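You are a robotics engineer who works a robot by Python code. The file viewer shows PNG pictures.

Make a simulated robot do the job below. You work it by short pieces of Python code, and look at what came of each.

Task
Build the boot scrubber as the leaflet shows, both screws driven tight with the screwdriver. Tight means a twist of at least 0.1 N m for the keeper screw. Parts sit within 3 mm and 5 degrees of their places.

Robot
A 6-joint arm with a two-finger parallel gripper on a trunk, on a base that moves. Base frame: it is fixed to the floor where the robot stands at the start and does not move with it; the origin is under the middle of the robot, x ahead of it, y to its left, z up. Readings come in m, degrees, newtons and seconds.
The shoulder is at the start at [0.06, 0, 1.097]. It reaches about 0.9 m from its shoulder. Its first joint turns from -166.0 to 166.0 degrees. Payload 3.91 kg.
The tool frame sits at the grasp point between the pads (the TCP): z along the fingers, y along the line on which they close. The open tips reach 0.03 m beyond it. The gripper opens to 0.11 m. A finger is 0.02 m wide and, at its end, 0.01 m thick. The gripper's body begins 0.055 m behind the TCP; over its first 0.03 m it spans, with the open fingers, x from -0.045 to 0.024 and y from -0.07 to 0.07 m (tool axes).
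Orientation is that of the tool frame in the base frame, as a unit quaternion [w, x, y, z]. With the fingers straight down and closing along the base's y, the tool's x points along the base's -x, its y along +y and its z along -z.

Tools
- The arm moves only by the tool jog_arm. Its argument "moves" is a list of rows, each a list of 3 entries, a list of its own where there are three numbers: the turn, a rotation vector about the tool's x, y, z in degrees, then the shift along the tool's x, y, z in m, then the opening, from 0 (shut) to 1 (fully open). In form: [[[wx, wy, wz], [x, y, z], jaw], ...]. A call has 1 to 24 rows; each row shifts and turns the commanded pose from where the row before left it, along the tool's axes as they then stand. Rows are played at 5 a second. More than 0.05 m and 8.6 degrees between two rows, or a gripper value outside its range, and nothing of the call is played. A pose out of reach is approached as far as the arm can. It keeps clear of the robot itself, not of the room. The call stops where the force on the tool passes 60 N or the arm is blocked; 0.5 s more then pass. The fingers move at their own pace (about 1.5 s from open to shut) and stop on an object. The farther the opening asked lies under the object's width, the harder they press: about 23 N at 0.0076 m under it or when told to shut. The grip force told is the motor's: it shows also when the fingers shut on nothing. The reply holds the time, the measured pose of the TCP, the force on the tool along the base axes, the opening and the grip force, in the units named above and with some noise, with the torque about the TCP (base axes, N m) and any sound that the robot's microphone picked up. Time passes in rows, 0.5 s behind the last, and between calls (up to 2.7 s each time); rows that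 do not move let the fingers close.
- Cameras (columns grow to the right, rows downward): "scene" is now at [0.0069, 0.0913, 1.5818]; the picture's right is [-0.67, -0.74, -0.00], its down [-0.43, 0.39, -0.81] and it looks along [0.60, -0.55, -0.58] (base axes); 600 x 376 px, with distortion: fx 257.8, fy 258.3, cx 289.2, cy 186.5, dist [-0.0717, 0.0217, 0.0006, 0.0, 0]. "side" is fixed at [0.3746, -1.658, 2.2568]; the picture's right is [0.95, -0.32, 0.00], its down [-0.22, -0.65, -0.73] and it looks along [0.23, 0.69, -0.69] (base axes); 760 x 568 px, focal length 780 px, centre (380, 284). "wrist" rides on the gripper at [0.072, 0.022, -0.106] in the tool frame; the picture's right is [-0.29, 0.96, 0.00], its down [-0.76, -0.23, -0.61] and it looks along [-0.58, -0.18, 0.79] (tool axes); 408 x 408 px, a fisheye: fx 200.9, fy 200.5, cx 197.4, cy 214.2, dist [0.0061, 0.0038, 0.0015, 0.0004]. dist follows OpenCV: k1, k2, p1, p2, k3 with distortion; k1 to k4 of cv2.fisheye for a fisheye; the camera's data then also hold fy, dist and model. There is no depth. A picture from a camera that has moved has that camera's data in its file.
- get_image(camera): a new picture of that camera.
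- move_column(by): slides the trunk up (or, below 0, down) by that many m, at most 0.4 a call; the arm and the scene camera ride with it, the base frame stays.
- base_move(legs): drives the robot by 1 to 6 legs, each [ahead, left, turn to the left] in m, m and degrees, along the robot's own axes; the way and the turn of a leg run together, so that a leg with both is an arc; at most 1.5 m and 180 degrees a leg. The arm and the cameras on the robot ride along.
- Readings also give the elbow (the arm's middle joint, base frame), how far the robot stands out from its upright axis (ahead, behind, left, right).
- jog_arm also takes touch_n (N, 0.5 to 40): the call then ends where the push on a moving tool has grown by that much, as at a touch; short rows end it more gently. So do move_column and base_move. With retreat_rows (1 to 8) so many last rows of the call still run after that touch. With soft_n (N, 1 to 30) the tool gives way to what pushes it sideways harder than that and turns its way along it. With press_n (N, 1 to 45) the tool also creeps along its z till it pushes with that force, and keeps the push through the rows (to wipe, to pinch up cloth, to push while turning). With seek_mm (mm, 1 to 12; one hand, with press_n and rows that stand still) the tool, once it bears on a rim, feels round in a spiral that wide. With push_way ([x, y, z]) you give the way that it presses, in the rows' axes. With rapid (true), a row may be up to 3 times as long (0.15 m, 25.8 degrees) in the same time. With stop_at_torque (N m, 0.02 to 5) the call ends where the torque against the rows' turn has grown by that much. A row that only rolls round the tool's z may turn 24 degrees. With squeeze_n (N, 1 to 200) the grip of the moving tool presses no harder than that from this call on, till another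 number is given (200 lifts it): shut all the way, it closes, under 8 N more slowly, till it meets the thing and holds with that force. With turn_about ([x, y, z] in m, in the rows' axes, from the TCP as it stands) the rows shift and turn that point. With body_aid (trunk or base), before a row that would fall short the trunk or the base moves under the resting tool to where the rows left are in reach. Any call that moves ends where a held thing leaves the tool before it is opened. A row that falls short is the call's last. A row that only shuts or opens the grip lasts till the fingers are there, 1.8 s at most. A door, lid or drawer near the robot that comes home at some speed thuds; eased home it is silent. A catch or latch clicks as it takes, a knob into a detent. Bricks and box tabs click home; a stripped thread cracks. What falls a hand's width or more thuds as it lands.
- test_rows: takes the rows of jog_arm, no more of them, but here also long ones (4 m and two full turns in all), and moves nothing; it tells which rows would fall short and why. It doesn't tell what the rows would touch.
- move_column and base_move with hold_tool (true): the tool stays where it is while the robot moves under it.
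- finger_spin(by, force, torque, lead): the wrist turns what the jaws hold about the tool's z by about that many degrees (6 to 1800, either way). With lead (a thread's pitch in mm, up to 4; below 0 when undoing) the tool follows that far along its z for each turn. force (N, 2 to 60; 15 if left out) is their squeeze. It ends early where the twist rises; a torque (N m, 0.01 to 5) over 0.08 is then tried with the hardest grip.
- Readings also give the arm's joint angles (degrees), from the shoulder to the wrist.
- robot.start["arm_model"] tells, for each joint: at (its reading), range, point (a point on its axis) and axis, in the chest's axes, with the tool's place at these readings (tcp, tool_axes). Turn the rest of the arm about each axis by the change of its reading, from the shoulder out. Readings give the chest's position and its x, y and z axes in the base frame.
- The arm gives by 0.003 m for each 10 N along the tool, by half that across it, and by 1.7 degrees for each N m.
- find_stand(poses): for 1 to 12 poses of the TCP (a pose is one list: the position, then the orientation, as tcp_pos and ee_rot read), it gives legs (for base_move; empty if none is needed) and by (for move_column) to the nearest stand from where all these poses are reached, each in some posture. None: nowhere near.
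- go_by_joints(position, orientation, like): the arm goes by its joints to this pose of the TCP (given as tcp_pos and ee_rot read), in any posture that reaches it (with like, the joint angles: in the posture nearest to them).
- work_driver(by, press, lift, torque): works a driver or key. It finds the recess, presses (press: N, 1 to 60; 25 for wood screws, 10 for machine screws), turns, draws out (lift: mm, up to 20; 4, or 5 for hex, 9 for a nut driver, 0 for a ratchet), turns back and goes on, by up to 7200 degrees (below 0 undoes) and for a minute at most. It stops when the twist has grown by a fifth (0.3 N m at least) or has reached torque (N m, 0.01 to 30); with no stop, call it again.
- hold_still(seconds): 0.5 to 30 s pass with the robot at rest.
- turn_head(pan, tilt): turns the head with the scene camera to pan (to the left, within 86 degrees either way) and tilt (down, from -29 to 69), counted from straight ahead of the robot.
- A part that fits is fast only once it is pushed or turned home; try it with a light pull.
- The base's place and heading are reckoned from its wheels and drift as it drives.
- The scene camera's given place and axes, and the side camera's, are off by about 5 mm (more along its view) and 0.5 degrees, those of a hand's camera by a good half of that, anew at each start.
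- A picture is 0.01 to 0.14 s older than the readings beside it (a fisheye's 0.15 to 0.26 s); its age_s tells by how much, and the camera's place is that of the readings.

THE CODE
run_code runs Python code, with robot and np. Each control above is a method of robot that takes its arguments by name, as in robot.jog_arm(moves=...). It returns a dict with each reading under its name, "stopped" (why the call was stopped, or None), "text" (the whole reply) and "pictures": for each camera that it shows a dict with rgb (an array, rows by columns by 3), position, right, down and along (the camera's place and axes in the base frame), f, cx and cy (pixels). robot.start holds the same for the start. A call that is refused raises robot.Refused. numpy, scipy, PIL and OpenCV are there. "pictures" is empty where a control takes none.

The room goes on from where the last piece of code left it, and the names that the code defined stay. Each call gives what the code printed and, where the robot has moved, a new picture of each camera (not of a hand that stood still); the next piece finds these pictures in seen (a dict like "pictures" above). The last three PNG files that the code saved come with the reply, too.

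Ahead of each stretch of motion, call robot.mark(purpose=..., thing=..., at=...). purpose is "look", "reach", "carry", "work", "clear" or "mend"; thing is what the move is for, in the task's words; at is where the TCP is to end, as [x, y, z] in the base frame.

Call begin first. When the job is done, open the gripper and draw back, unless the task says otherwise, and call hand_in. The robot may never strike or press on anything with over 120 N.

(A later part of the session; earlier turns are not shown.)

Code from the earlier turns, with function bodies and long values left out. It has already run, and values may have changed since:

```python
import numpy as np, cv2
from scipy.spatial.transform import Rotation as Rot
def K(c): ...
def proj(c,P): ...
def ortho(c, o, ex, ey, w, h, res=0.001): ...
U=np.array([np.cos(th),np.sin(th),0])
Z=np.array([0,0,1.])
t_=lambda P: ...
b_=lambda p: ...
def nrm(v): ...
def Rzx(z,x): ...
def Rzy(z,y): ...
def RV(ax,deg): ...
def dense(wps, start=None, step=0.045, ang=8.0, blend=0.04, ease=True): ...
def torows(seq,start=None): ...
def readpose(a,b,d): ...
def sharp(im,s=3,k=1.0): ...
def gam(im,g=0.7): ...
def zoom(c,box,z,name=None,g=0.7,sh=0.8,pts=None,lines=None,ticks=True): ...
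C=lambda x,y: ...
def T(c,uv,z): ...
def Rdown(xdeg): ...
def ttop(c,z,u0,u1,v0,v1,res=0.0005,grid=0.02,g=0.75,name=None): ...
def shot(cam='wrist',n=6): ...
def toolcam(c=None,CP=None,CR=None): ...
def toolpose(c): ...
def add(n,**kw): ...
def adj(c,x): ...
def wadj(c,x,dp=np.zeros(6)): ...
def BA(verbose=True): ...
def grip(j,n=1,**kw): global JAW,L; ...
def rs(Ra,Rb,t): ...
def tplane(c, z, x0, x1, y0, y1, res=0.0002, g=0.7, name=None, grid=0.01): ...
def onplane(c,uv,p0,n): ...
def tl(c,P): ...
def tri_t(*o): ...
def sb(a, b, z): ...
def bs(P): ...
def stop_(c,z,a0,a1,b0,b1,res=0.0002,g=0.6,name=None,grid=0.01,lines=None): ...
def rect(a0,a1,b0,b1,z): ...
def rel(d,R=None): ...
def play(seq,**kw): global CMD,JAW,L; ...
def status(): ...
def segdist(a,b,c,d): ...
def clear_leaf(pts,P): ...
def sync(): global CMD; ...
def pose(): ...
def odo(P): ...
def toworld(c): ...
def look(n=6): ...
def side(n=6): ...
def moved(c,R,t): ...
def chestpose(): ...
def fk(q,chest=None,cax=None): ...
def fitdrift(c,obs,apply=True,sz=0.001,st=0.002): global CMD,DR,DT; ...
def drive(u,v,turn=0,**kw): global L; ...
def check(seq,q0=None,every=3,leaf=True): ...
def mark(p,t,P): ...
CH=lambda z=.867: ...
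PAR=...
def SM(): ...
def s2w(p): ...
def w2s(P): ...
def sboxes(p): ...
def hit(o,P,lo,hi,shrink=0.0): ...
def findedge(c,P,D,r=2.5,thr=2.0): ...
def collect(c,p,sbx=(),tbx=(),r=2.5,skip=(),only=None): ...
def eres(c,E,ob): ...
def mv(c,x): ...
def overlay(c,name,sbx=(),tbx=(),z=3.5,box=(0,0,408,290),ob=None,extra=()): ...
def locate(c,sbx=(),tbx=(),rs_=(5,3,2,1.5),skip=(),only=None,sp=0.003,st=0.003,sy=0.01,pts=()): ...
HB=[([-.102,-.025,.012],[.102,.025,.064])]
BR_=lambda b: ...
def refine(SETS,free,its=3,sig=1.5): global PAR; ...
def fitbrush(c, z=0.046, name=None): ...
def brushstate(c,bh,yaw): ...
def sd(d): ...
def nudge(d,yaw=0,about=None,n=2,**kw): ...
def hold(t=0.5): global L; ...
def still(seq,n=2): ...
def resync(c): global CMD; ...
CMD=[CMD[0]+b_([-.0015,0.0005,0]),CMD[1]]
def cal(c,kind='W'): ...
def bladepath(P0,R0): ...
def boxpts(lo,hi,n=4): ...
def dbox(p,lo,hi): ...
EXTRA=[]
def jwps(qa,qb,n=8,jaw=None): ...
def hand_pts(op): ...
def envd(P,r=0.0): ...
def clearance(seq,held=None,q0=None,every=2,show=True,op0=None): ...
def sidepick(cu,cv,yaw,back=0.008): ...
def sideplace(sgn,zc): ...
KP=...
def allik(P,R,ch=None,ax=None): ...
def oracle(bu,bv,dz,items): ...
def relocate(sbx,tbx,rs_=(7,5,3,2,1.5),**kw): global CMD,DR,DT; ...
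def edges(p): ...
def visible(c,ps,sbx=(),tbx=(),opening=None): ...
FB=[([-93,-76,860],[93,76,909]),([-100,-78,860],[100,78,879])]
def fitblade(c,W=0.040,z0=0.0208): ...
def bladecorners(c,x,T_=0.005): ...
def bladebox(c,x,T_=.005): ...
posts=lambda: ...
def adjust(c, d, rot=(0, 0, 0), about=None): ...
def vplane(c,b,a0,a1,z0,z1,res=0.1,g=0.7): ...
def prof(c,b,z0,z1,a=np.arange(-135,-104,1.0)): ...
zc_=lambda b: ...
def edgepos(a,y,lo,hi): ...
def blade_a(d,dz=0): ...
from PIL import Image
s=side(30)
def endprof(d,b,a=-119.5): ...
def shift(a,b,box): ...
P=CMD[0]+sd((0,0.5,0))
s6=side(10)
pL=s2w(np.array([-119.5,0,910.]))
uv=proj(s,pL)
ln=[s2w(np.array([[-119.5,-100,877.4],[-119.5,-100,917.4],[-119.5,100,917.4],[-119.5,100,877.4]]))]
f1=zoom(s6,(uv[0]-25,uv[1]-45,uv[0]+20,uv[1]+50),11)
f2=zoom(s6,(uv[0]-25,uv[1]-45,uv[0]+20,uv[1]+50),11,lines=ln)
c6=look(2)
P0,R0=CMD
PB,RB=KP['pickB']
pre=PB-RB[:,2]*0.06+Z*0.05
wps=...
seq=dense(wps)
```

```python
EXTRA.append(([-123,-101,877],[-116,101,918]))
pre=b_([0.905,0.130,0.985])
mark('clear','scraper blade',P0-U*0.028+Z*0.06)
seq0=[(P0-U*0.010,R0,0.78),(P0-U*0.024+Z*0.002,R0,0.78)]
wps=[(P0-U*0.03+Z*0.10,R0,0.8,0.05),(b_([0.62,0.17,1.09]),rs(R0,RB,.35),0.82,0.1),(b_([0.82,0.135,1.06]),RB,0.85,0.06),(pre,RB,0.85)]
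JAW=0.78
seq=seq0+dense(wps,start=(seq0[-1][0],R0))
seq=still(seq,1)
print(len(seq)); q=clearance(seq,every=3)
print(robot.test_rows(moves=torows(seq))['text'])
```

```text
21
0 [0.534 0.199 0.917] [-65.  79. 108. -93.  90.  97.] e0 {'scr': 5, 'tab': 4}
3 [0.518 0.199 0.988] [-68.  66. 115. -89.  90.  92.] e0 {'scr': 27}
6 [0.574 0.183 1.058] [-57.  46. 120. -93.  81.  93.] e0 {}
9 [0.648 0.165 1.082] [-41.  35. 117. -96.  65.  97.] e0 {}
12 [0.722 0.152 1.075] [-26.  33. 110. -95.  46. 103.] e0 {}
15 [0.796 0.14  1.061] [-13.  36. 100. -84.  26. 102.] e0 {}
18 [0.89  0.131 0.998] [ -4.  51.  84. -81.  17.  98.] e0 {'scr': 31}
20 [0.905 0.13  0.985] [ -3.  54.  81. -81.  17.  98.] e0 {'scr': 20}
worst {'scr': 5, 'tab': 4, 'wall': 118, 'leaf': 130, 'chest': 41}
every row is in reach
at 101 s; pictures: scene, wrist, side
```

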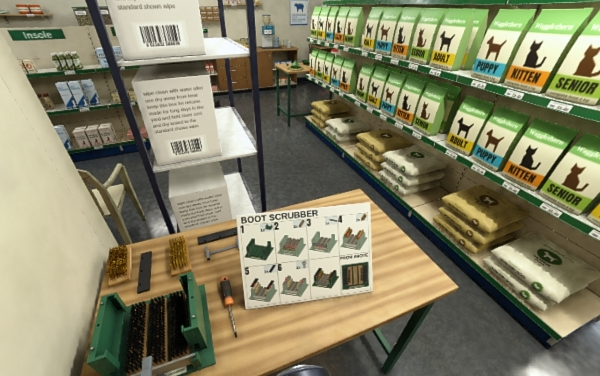

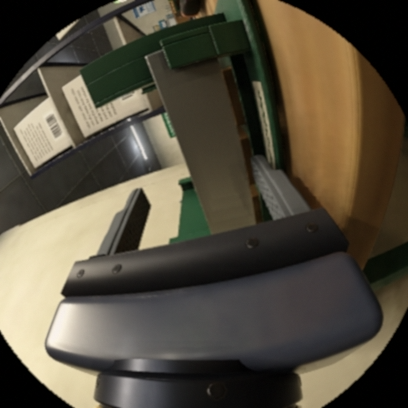

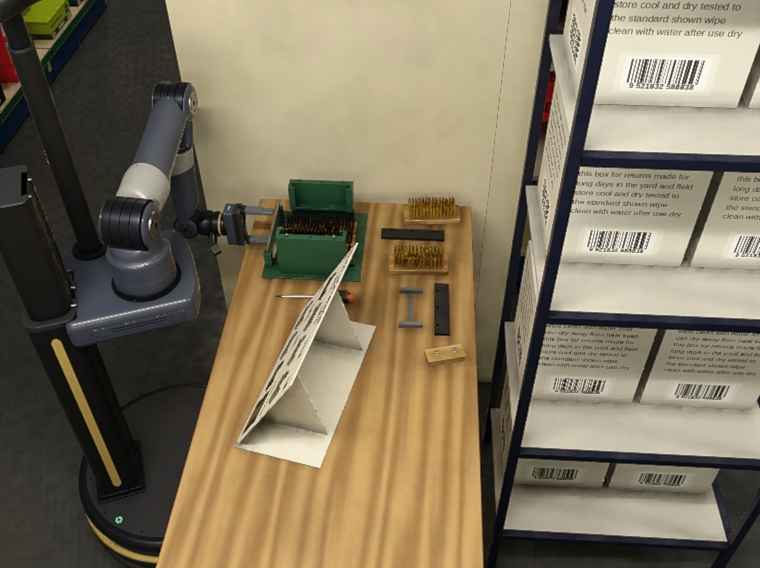

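```python
mark('clear','scraper blade',P0-U*0.028+Z*0.04)
play([(P0-U*0.010,R0,0.78),(P0-U*0.024+Z*0.002,R0,0.78),(P0-U*0.028+Z*0.035,R0,0.78)])
mark('reach','side brush',PB)
seq=still(dense(wps),1)
play(seq)
c=look(4); zoom(c,(0,0,408,408),2.5,'w.png')
```

```text
t 102.2 tcp(T) [0.5174 0.1997 0.9529] err mm [1.5 0.6 0.5] deg [-0.13  0.09  0.13] F(T) [-0.3  0.4  1.1] Tq [-0.02 -0.04  0.01] open 0.0862 0.1 q [-68.5, 72.3, 0.0, 112.1, -89.3, 89.8, 94.7] chest z 1.1479
t 106.2 tcp(T) [0.9067 0.1298 0.9859] err mm [ 1.7 -0.2  0.9] deg [-0.04 -0.06  0.24] F(T) [-0.4 -0.5 -1.4] Tq [-0.01 -0.03 -0.02] open 0.0933 0.0 q [-3.2, 53.4, 0.0, 81.1, -80.3, 16.7, 97.0] chest z 1.1481
at 106 s; pictures: scene, wrist, side, w.png
```

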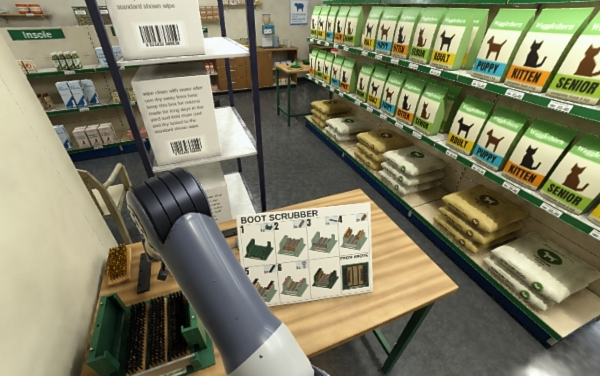

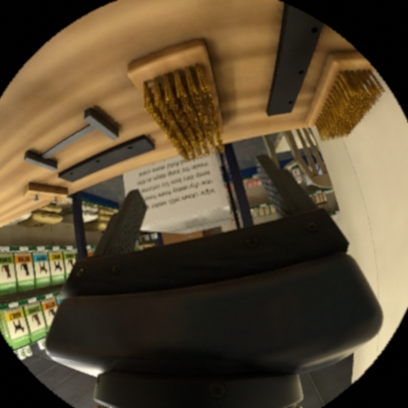

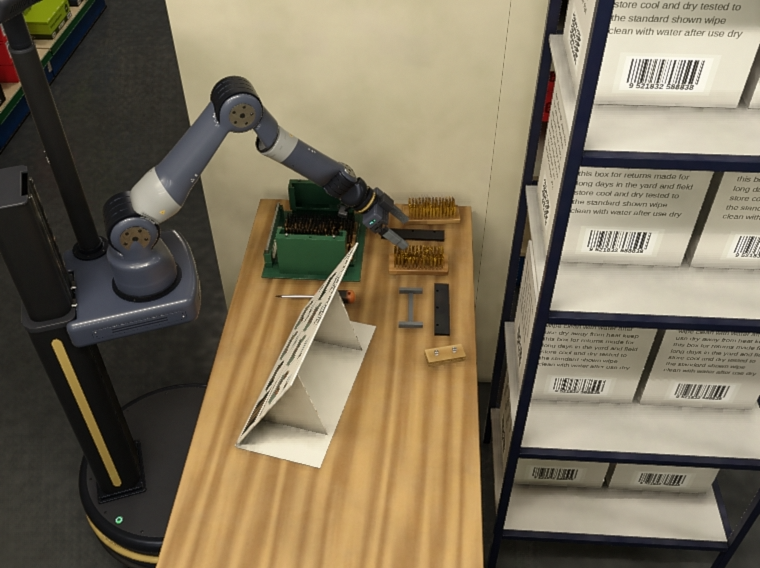

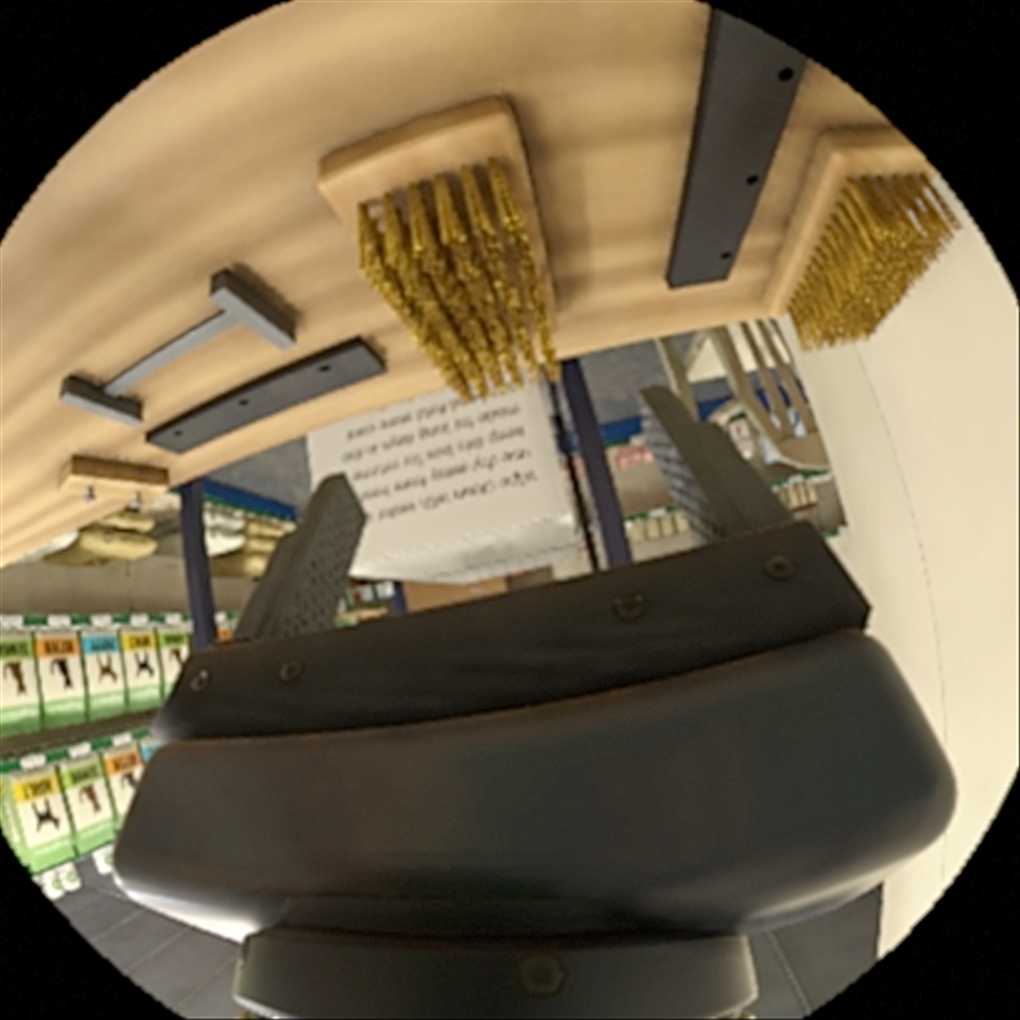

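```python
cB=look(10)
ttop(cB,0.869,0.87,1.07,0.07,0.19,0.0002,name='a.png')
f=zoom(cB,(115,25,235,170),8,'b.png')
sB=side(10); uv=proj(sB,b_([0.967,0.131,0.87])); g=zoom(sB,(uv[0]-40,uv[1]-25,uv[0]+40,uv[1]+20),13,'c.png')
```

```text
at 106 s; pictures: a.png, b.png, c.png
```

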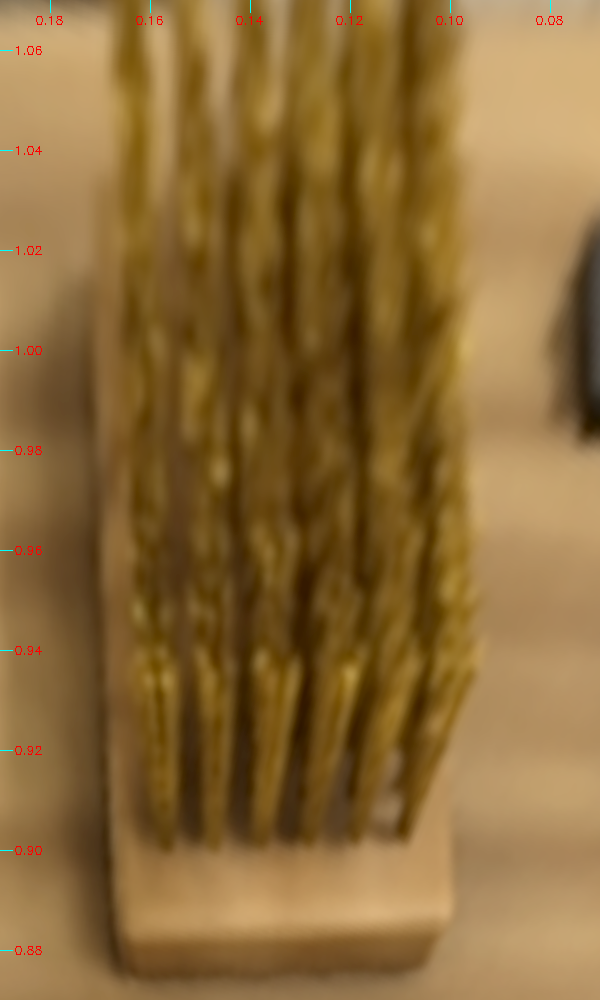

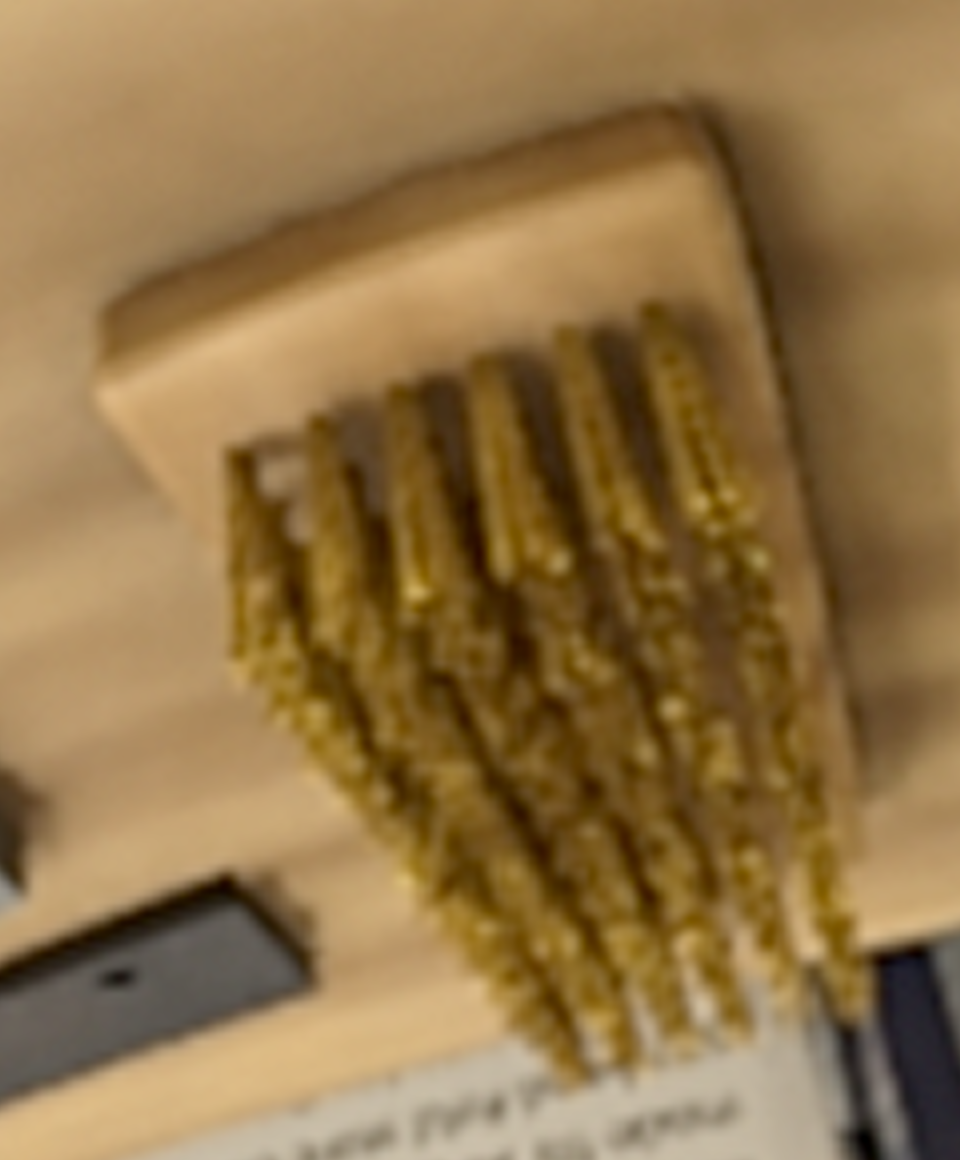

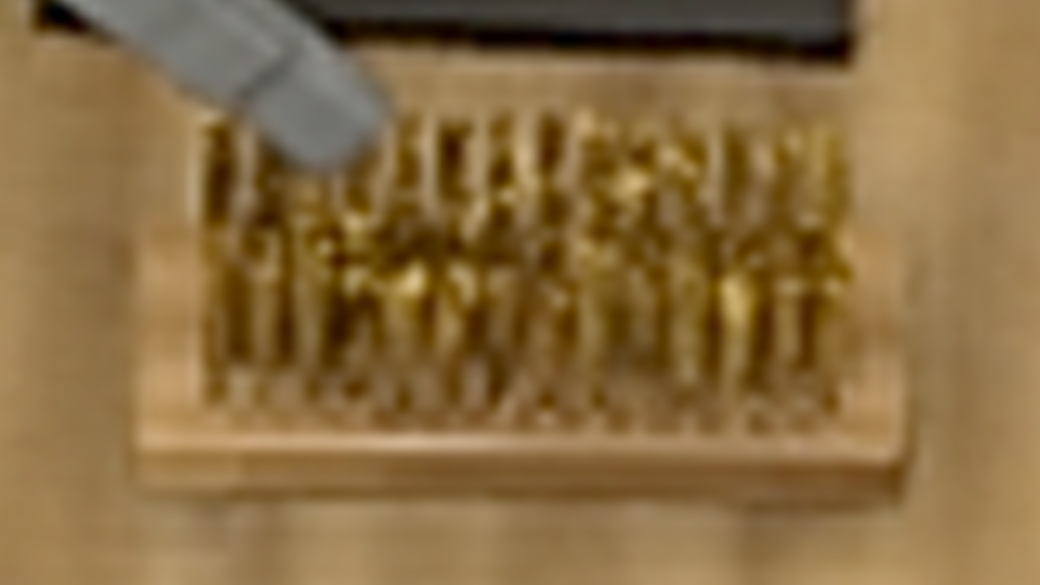

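```python
resync(cB)
PB,RB=sidepick(0.964,0.1357,1.9)
mark('reach','side brush',PB)
seq=dense([(PB-RB[:,2]*0.02+Z*0.012,RB,0.8,0.02),(PB,RB,0.76)],step=0.035)
q=clearance(seq,every=1)
play(seq+[(PB,RB,0.76),(PB,RB,0.0),(PB,RB,0.0),(PB,RB,0.0)])
c=look(10); zoom(c,(0,0,408,408),2.5,'w.png')
```

```text
0 [0.915 0.132 0.971] [ -3.  56.  79. -83.  16. 100.] e0 {'scr': 17}
1 [0.924 0.134 0.942] [ -3.  60.  77. -89.  16. 105.] e0 {'scr': 18}
2 [0.936 0.135 0.915] [ -2.  65.  73. -92.  15. 109.] e0 {'scr': 19, 'tab': 33}
3 [0.943 0.135 0.903] [ -2.  67.  71. -93.  15. 109.] e0 {'scr': 10, 'tab': 21}
worst {'scr': 10, 'tab': 21, 'wall': 242, 'leaf': 135, 'chest': 203}
t 109.1 tcp(T) [0.9408 0.1333 0.9037] err mm [-2.  -1.7  0.5] deg [ 0.05  0.11 -0.05] F(T) [ 0.4 -0.  -0.2] Tq [ 0.01 -0.07 -0.04] open 0.0557 22.6 q [-1.9, 66.6, 0.0, 71.4, -93.0, 15.3, 109.1] chest z 1.148
   mean F(T) [-0.04 -0.05 -0.02]
at 109 s; pictures: scene, wrist, side, w.png
```

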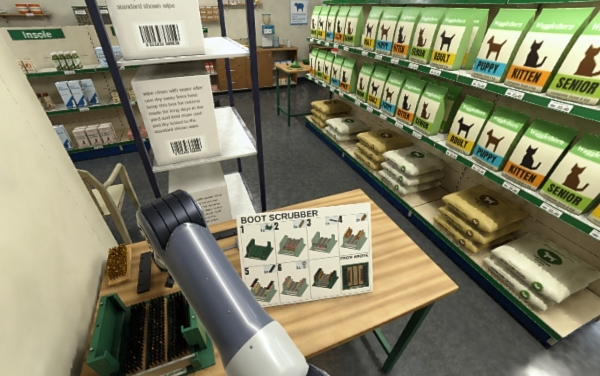

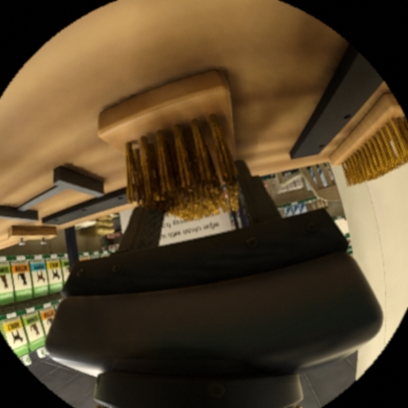

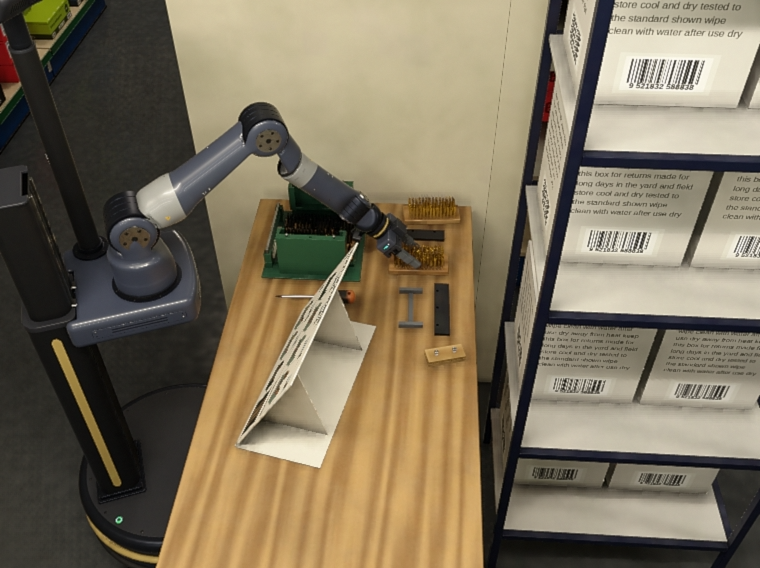

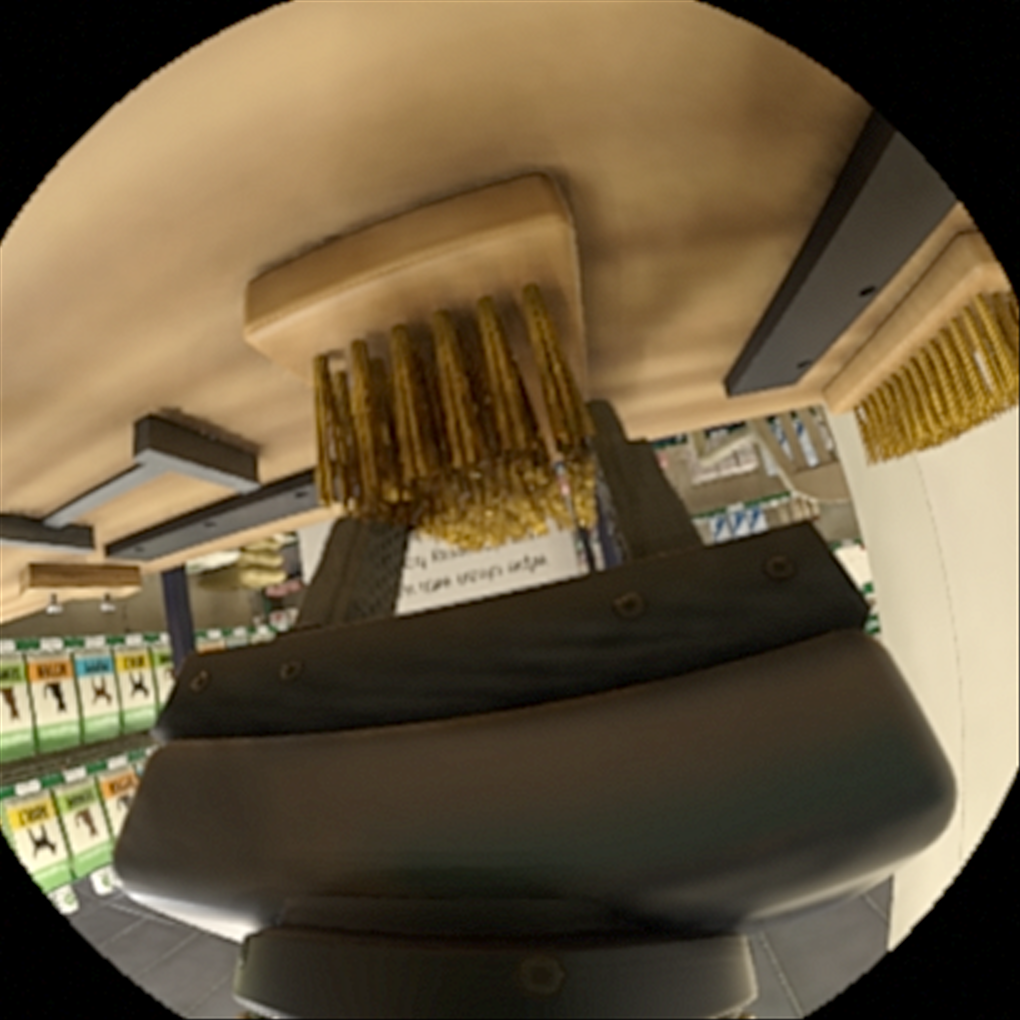

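```python
cB2=look(16)
def bframe(c):
    R=c['R']; l=(R[:,2]-R[:,0])/2**.5; n=-(R[:,2]+R[:,0])/2**.5; w=R[:,1]
    return c['P']+R[:,2]*.03,np.stack([l,w,n],1)   # origin: finger tip centre
o,B=bframe(cB2); print(t_(o),t_(B[:,0]),t_(B[:,1]),t_(B[:,2])); print('cam in brush frame',(cB2['position']-o)@B*1e3)
def bplane(c,l,w0=-45,w1=45,n0=-40,n1=30,res=0.1,g=0.7,name=None):
    o,B=bframe(c)
    im=gam(ortho(c,o+B@np.array([l,w1,n1])*1e-3,-B[:,1],-B[:,2],int((w1-w0)/res),int((n1-n0)/res),res*1e-3),g).copy()
    for x in np.arange(np.ceil(w0/5)*5,w1,5):
        r=int((w1-x)/res); cv2.line(im,(r,0),(r,10),(0,255,255),1); cv2.putText(im,'%d'%x,(r-10,24),0,0.4,(255,0,0),1)
    for x in np.arange(np.ceil(n0/5)*5,n1,5):
        r=int((n1-x)/res); cv2.line(im,(0,r),(10,r),(0,255,255),1); cv2.putText(im,'%d'%x,(12,r+4),0,0.4,(255,0,0),1)
    if name: Image.fromarray(im).save(name)
    return im
bplane(cB2,-77,name='a.png')
ttop(cB2,0.869,0.87,1.0,0.08,0.19,0.00013,name='b.png')
ttop(cB2,0.853,0.87,1.0,0.08,0.19,0.00013,name='c.png')
```

```text
[0.9641 0.1358 0.8823] [ 0.9995  0.0302 -0.0038] [-0.0302  0.9996 -0.0004] [0.0039 0.0004 1.    ]
cam in brush frame [-148.5589   20.5263   47.012 ]
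at 109 s; pictures: a.png, b.png, c.png
```

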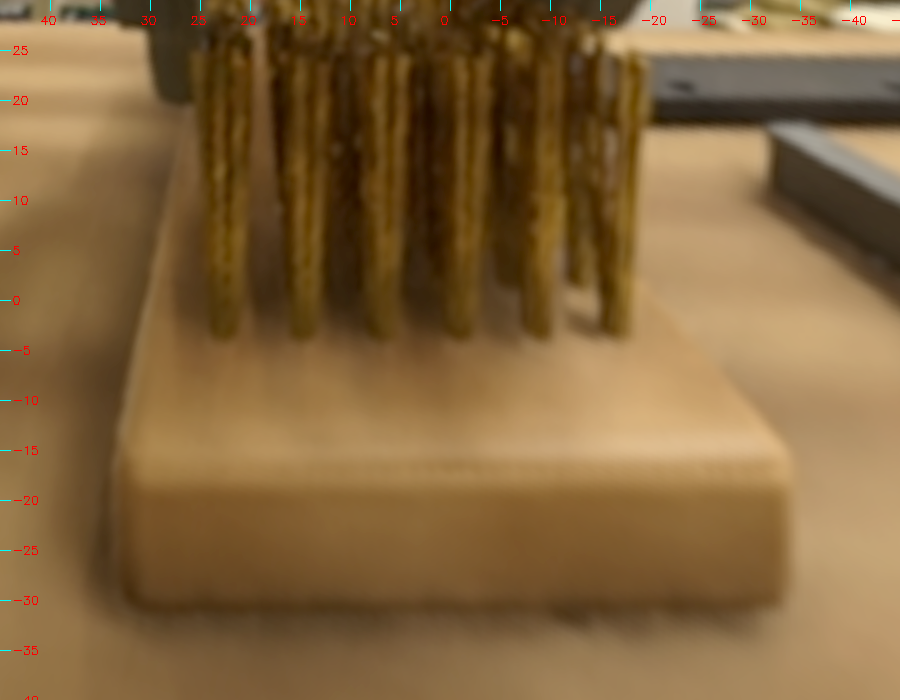

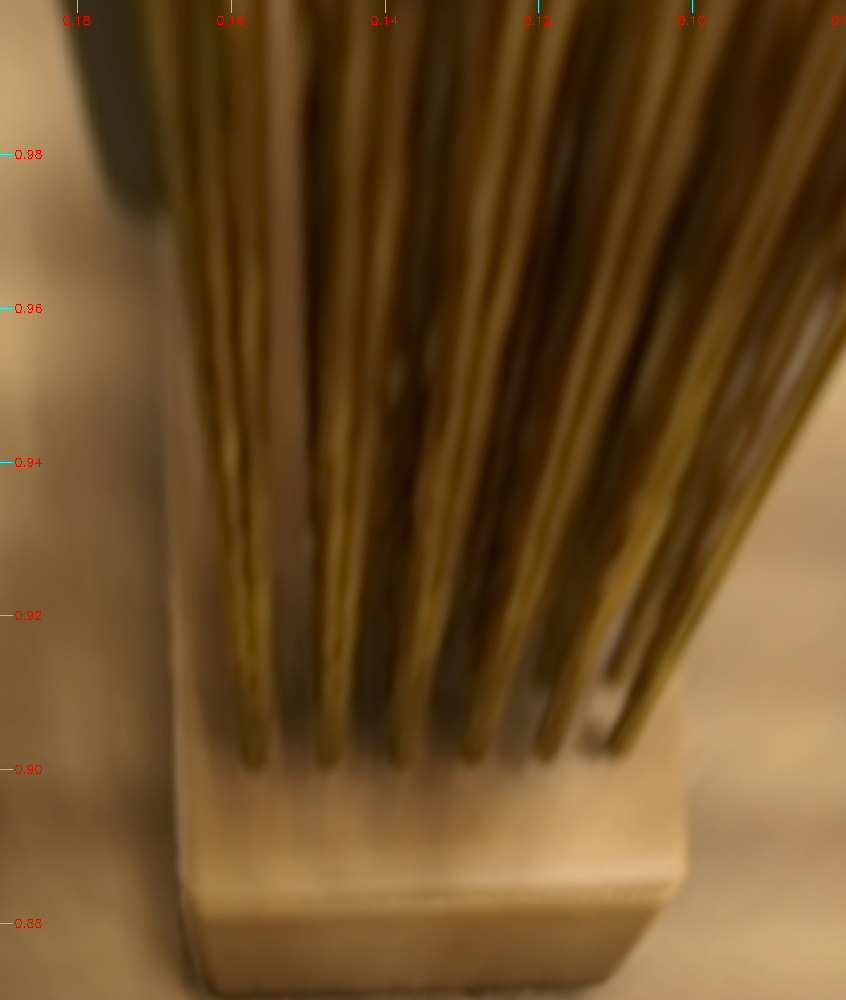

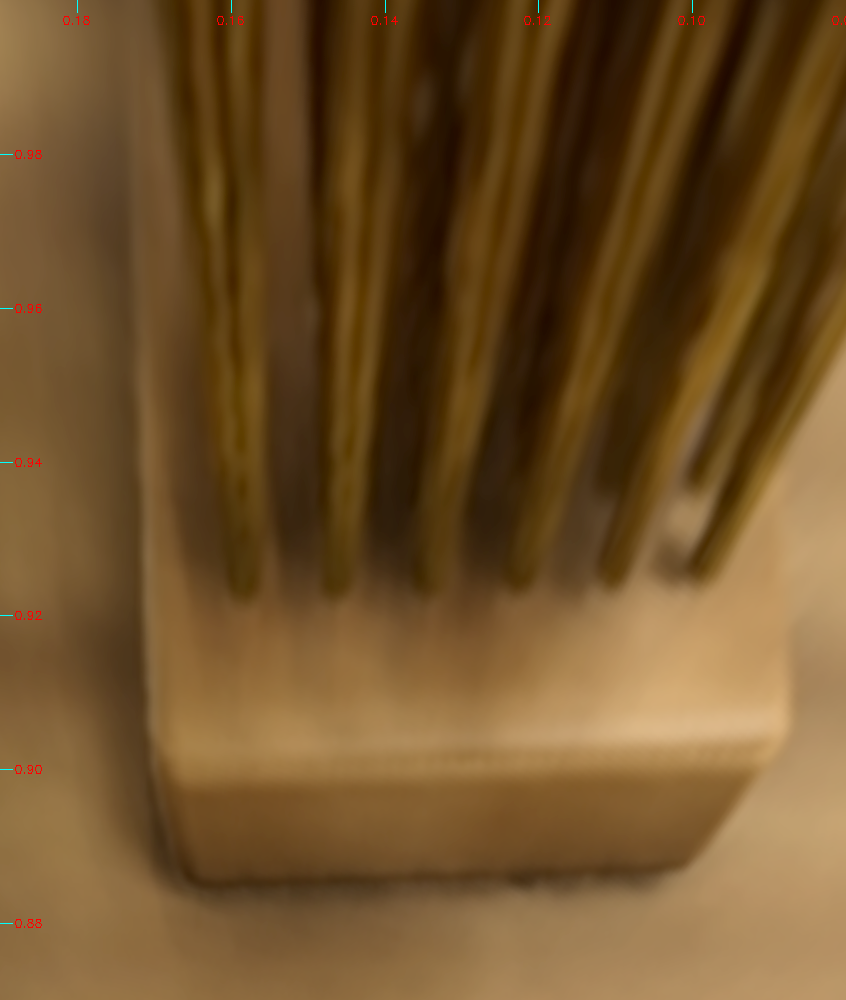

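```python
BT=np.stack([np.array([-1,0,1])/2**.5,[0,1,0],-np.array([1,0,1])/2**.5],1)  # brush axes in tool frame
def b2t(p): return np.array(p)*1e-3@BT.T+[0,0,.03]
HS=b2t(np.concatenate([boxpts([-79.7,-33,-29.1],[77.3,33,-13.1],5),boxpts([-66,-28,-13],[64,28,19],5)]))
def sidegoal(sgn,zc,l0=-1.2,n0=-21.1,tilt=0.0038):
    # pose that puts the block centre over the slot centre
    a,b=SM()[0][:,0],SM()[0][:,1]; n=-sgn*b; w=np.cross(n,a)
    Bw=np.stack([a,w,n],1)@Rot.from_rotvec([0,tilt,0]).as_matrix()
    R=Bw@BT.T; ctr=s2w([0,sgn*98.8,zc]); return ctr-R@b2t([l0,0,n0]),R
PR,RR=sidegoal(-1,1024)
print(t_(PR),t_(RR[:,2]), 'true long axis', t_(RR@BT@np.array([1,0,0.0038])), t_(SM()[0][:,0]))
resync(cB2); P0,R0=CMD
wps=[(P0+Z*0.035,R0,0,0.015),(b_([0.93,0.135,1.05]),rs(R0,RR,.3),0,0.06),(b_([0.80,0.14,1.075]),rs(R0,RR,.8),0,0.06),(PR+Z*0.035,RR,0,0.025),(PR,RR,0)]
seq=still(dense(wps),2)
print(len(seq)); q=clearance(seq,HS,op0=0.056)
print(robot.test_rows(moves=torows(seq))['text'])
```

```text
[0.6727 0.1442 1.024 ] [ 0.7007 -0.7135  0.    ] true long axis [ 1.     -0.0052  0.    ] [ 1.     -0.0052  0.    ]
17
0 [0.943 0.135 0.927] [ -2.  64.  72. -84.  15. 100.] e0 {'scr': 22, 'h_tab': 23}
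2 [0.937 0.135 0.993] [ -6.  58.  71. -67.  29.  75.] e0 {'scr': 35}
4 [0.916 0.136 1.041] [-10.  54.  71. -67.  45.  65.] e0 {}
6 [0.882 0.137 1.059] [-15.  53.  73. -73.  58.  62.] e0 {}
8 [0.839 0.139 1.067] [-20.  54.  77. -77.  70.  60.] e0 {'h_scr': 31}
10 [0.79 0.14 1.07] [-26.  55.  82. -81.  82.  58.] e0 {}
12 [0.705 0.143 1.063] [-35.  57.  91. -78.  94.  61.] e0 {}
14 [0.673 0.144 1.024] [-38.  63.  91. -76.  97.  65.] e0 {'scr': 23, 'h_scr': 9}
16 [0.673 0.144 1.024] [-38.  63.  91. -76.  97.  65.] e0 {'scr': 23, 'h_scr': 9}
worst {'scr': 22, 'tab': 45, 'wall': 109, 'leaf': 152, 'chest': 168, 'h_scr': 9, 'h_tab': 23, 'h_wall': 278, 'h_leaf': 153, 'h_chest': 226}
every row is in reach
at 109 s; pictures: scene, wrist, side
```

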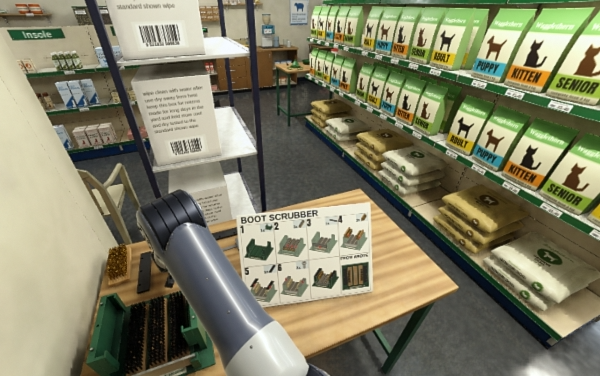

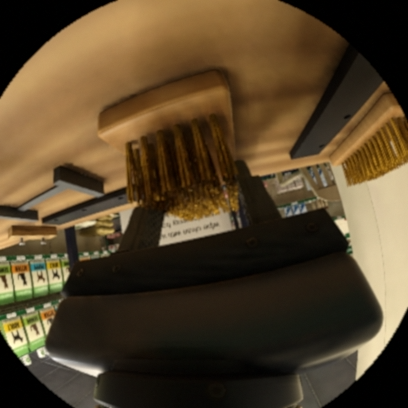

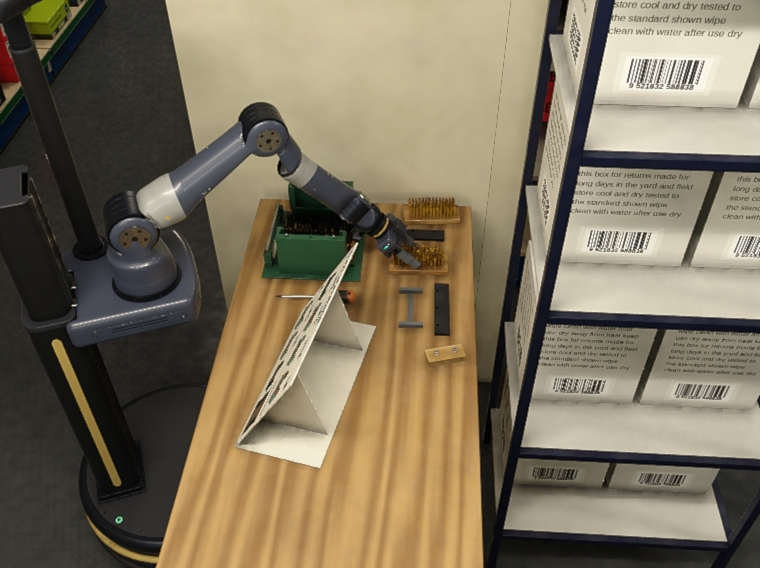

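```python
mark('carry','side brush',sidegoal(-1,988)[0])
seq=still(dense(wps,step=0.04,ang=7),2)
play(seq)
cR=look(12); zoom(cR,(0,0,408,408),2.5,'w.png')
print('in-hand shift',shift(cB2,cR,(125,105,225,175)))
```

```text
t 113.6 tcp(T) [0.6689 0.1435 1.0233] err mm [-3.8 -0.7 -0.7] deg [ 0.07 -0.25 -0.  ] F(T) [-0.4 -0.4 -2.2] Tq [0.05 0.06 0.  ] open 0.0557 22.7 q [-38.6, 62.6, 0.0, 92.0, -75.6, 96.8, 65.8] chest z 1.1459
   mean F(T) [-0.05  0.04 -1.77]
in-hand shift (array([ -2.44, -16.98], dtype=float32), 0.716)
at 114 s; pictures: scene, wrist, side, w.png
```

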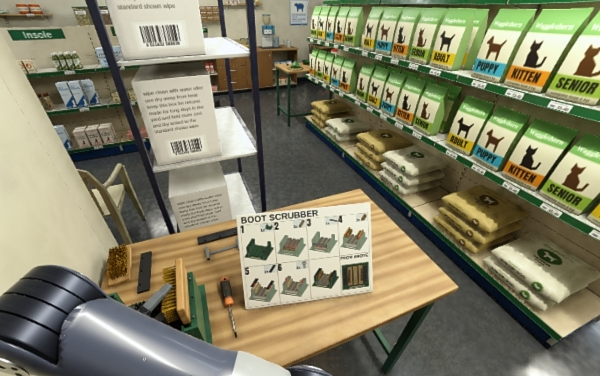

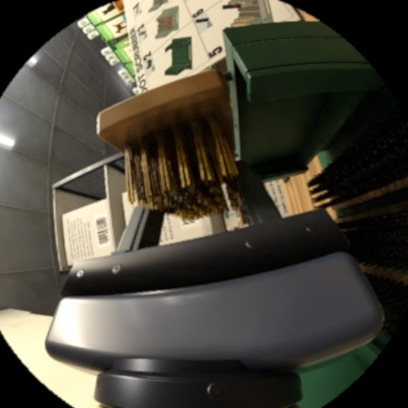

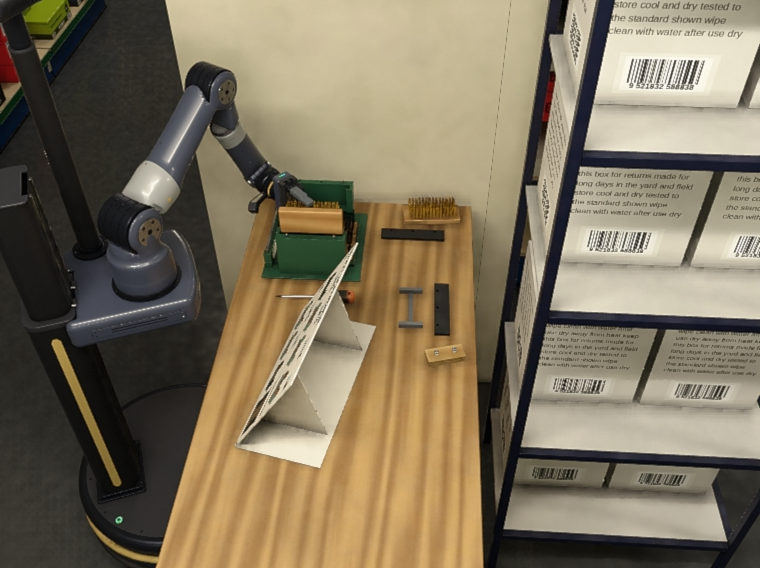

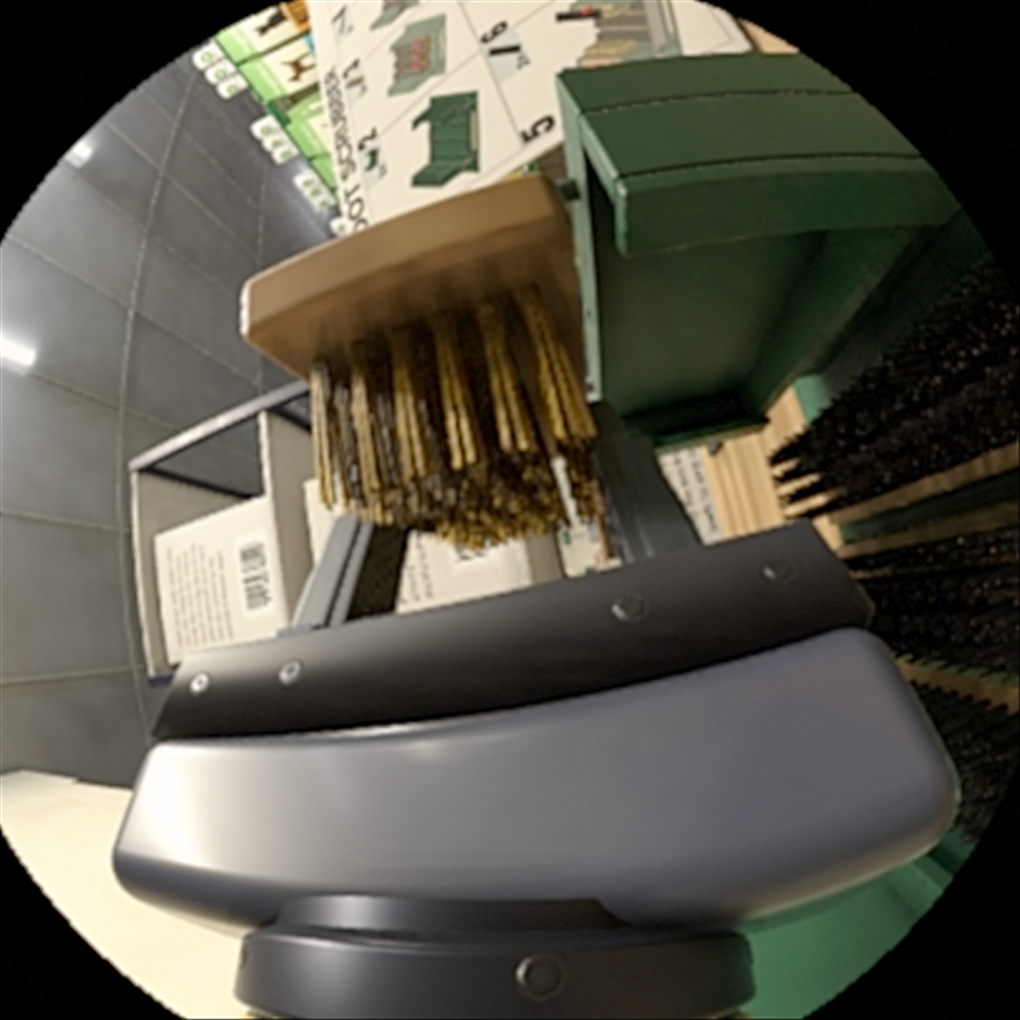

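```python
print(HB); print(FB)
sR=side(25); uv=proj(sR,s2w([0,-100,1000]))
def boxlines(lo,hi):
    (x0,y0,z0),(x1,y1,z1)=lo,hi
    return [np.array(l,float) for l in [[(x0,y0,z0),(x1,y0,z0),(x1,y1,z0),(x0,y1,z0),(x0,y0,z0),(x0,y0,z1),(x1,y0,z1),(x1,y1,z1),(x0,y1,z1),(x0,y0,z1)],[(x1,y0,z0),(x1,y0,z1)],[(x1,y1,z0),(x1,y1,z1)],[(x0,y1,z0),(x0,y1,z1)]]]
f1=zoom(sR,(uv[0]-45,uv[1]-32,uv[0]+45,uv[1]+25),11)
ln=[s2w(l) for l in boxlines([-78.5,-106.8,991],[78.5,-90.8,1057])]+[s2w(np.array([[-87,-124.3,940],[-87,-124.3,982],[87,-124.3,982],[87,-124.3,940]]))]
f2=zoom(sR,(uv[0]-45,uv[1]-32,uv[0]+45,uv[1]+25),11,lines=ln)
Image.fromarray(np.vstack([f1.img,f2.img])).save('a.png')
```

```text
[([-0.102, -0.025, 0.012], [0.102, 0.025, 0.064])]
[([-93, -76, 860], [93, 76, 909]), ([-100, -78, 860], [100, 78, 879])]
at 114 s; pictures: a.png
```

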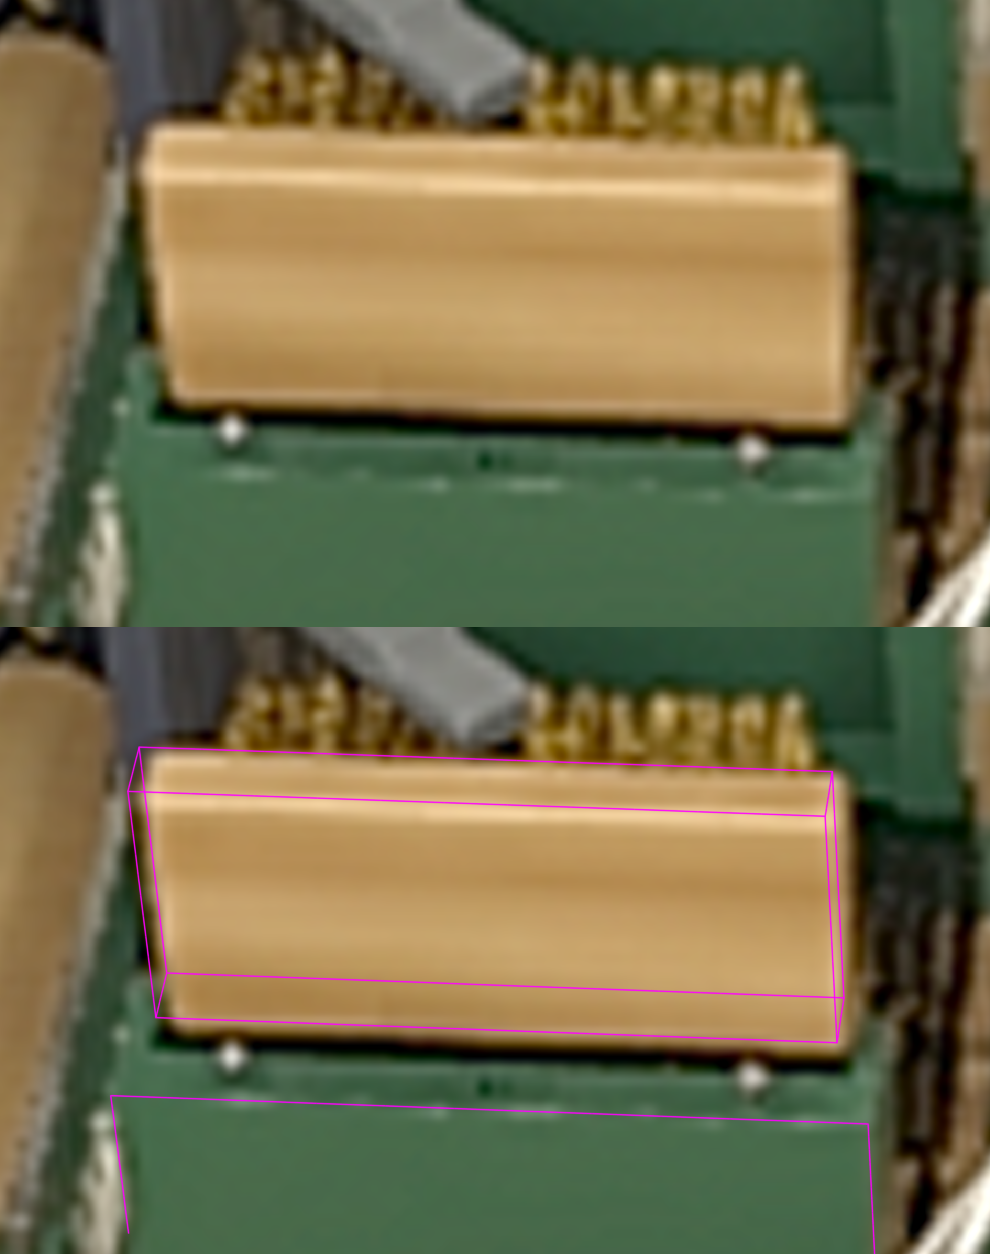

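```python
E=edges(PAR); print({k:(a.round(0).tolist(),b.round(0).tolist()) for k,(a,b) in E.items() if 'R' in k})
def blocklines(c,l0=-79.7,l1=77.3,n0=-29.1,n1=-13.1):
    return [c['P']+b2t(l)@c['R'].T for l in boxlines([l0,-33,n0],[l1,33,n1])]
overlay(cR,'a.png',z=5,box=(170,0,408,220),extra=blocklines(cR))
f=zoom(cR,(200,10,300,110),10,'b.png',g=0.55)
f=zoom(cR,(215,120,335,200),9,'c.png',g=0.5)
```

```text
{'labR': ([-128.0, -66.0, 858.0], [-113.0, -66.0, 858.0]), 'psR': ([-134.0, -140.0, 858.0], [123.0, -140.0, 858.0]), 'woR': ([-87.0, -124.0, 982.0], [87.0, -124.0, 982.0]), 'wiR': ([-78.0, -108.0, 982.0], [78.0, -108.0, 982.0]), 'waRf': ([-87.0, -87.0, 982.0], [-87.0, -122.0, 982.0]), 'aiRf': ([-80.0, -91.0, 982.0], [-80.0, -106.0, 982.0]), 'loRf': ([-78.0, -89.0, 982.0], [-72.0, -89.0, 982.0]), 'liRf': ([-85.0, -85.0, 982.0], [-72.0, -85.0, 982.0]), 'lvRf': ([-70.0, -85.0, 979.0], [-70.0, -85.0, 912.0]), 'wvRf': ([-87.0, -85.0, 979.0], [-87.0, -85.0, 912.0]), 'waRb': ([87.0, -87.0, 982.0], [87.0, -122.0, 982.0]), 'aiRb': ([80.0, -91.0, 982.0], [80.0, -106.0, 982.0]), 'loRb': ([78.0, -89.0, 982.0], [72.0, -89.0, 982.0]), 'liRb': ([85.0, -85.0, 982.0], [72.0, -85.0, 982.0]), 'lvRb': ([70.0, -85.0, 979.0], [70.0, -85.0, 912.0]), 'wvRb': ([87.0, -85.0, 979.0], [87.0, -85.0, 912.0]), 'c1R': ([-97.0, -23.0, 869.0], [97.0, -23.0, 869.0]), 'c2R': ([-97.0, -33.0, 869.0], [97.0, -33.0, 869.0]), 'c3R': ([-97.0, -78.0, 869.0], [97.0, -78.0, 869.0]), 't0R': ([-129.0, -88.0, 907.0], [-129.0, -103.0, 907.0]), 't1R': ([-110.0, -88.0, 907.0], [-110.0, -103.0, 907.0]), 's0R': ([-123.0, -88.0, 907.0], [-123.0, -100.0, 907.0]), 's1R': ([-116.0, -88.0, 907.0], [-116.0, -100.0, 907.0]), 'toR': ([-127.0, -105.0, 907.0], [-112.0, -105.0, 907.0]), 'tiaR': ([-128.0, -86.0, 907.0], [-124.0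, -86.0, 907.0]), 'tibR': ([-114.0, -86.0, 907.0], [-111.0, -86.0, 907.0]), 'voR': ([-129.0, -105.0, 904.0], [-129.0, -105.0, 861.0]), 'viR': ([-129.0, -86.0, 904.0], [-129.0, -86.0, 861.0]), 'wqR': ([-87.0, -124.0, 979.0], [-87.0, -124.0, 863.0])}
at 114 s; pictures: a.png, b.png, c.png
```

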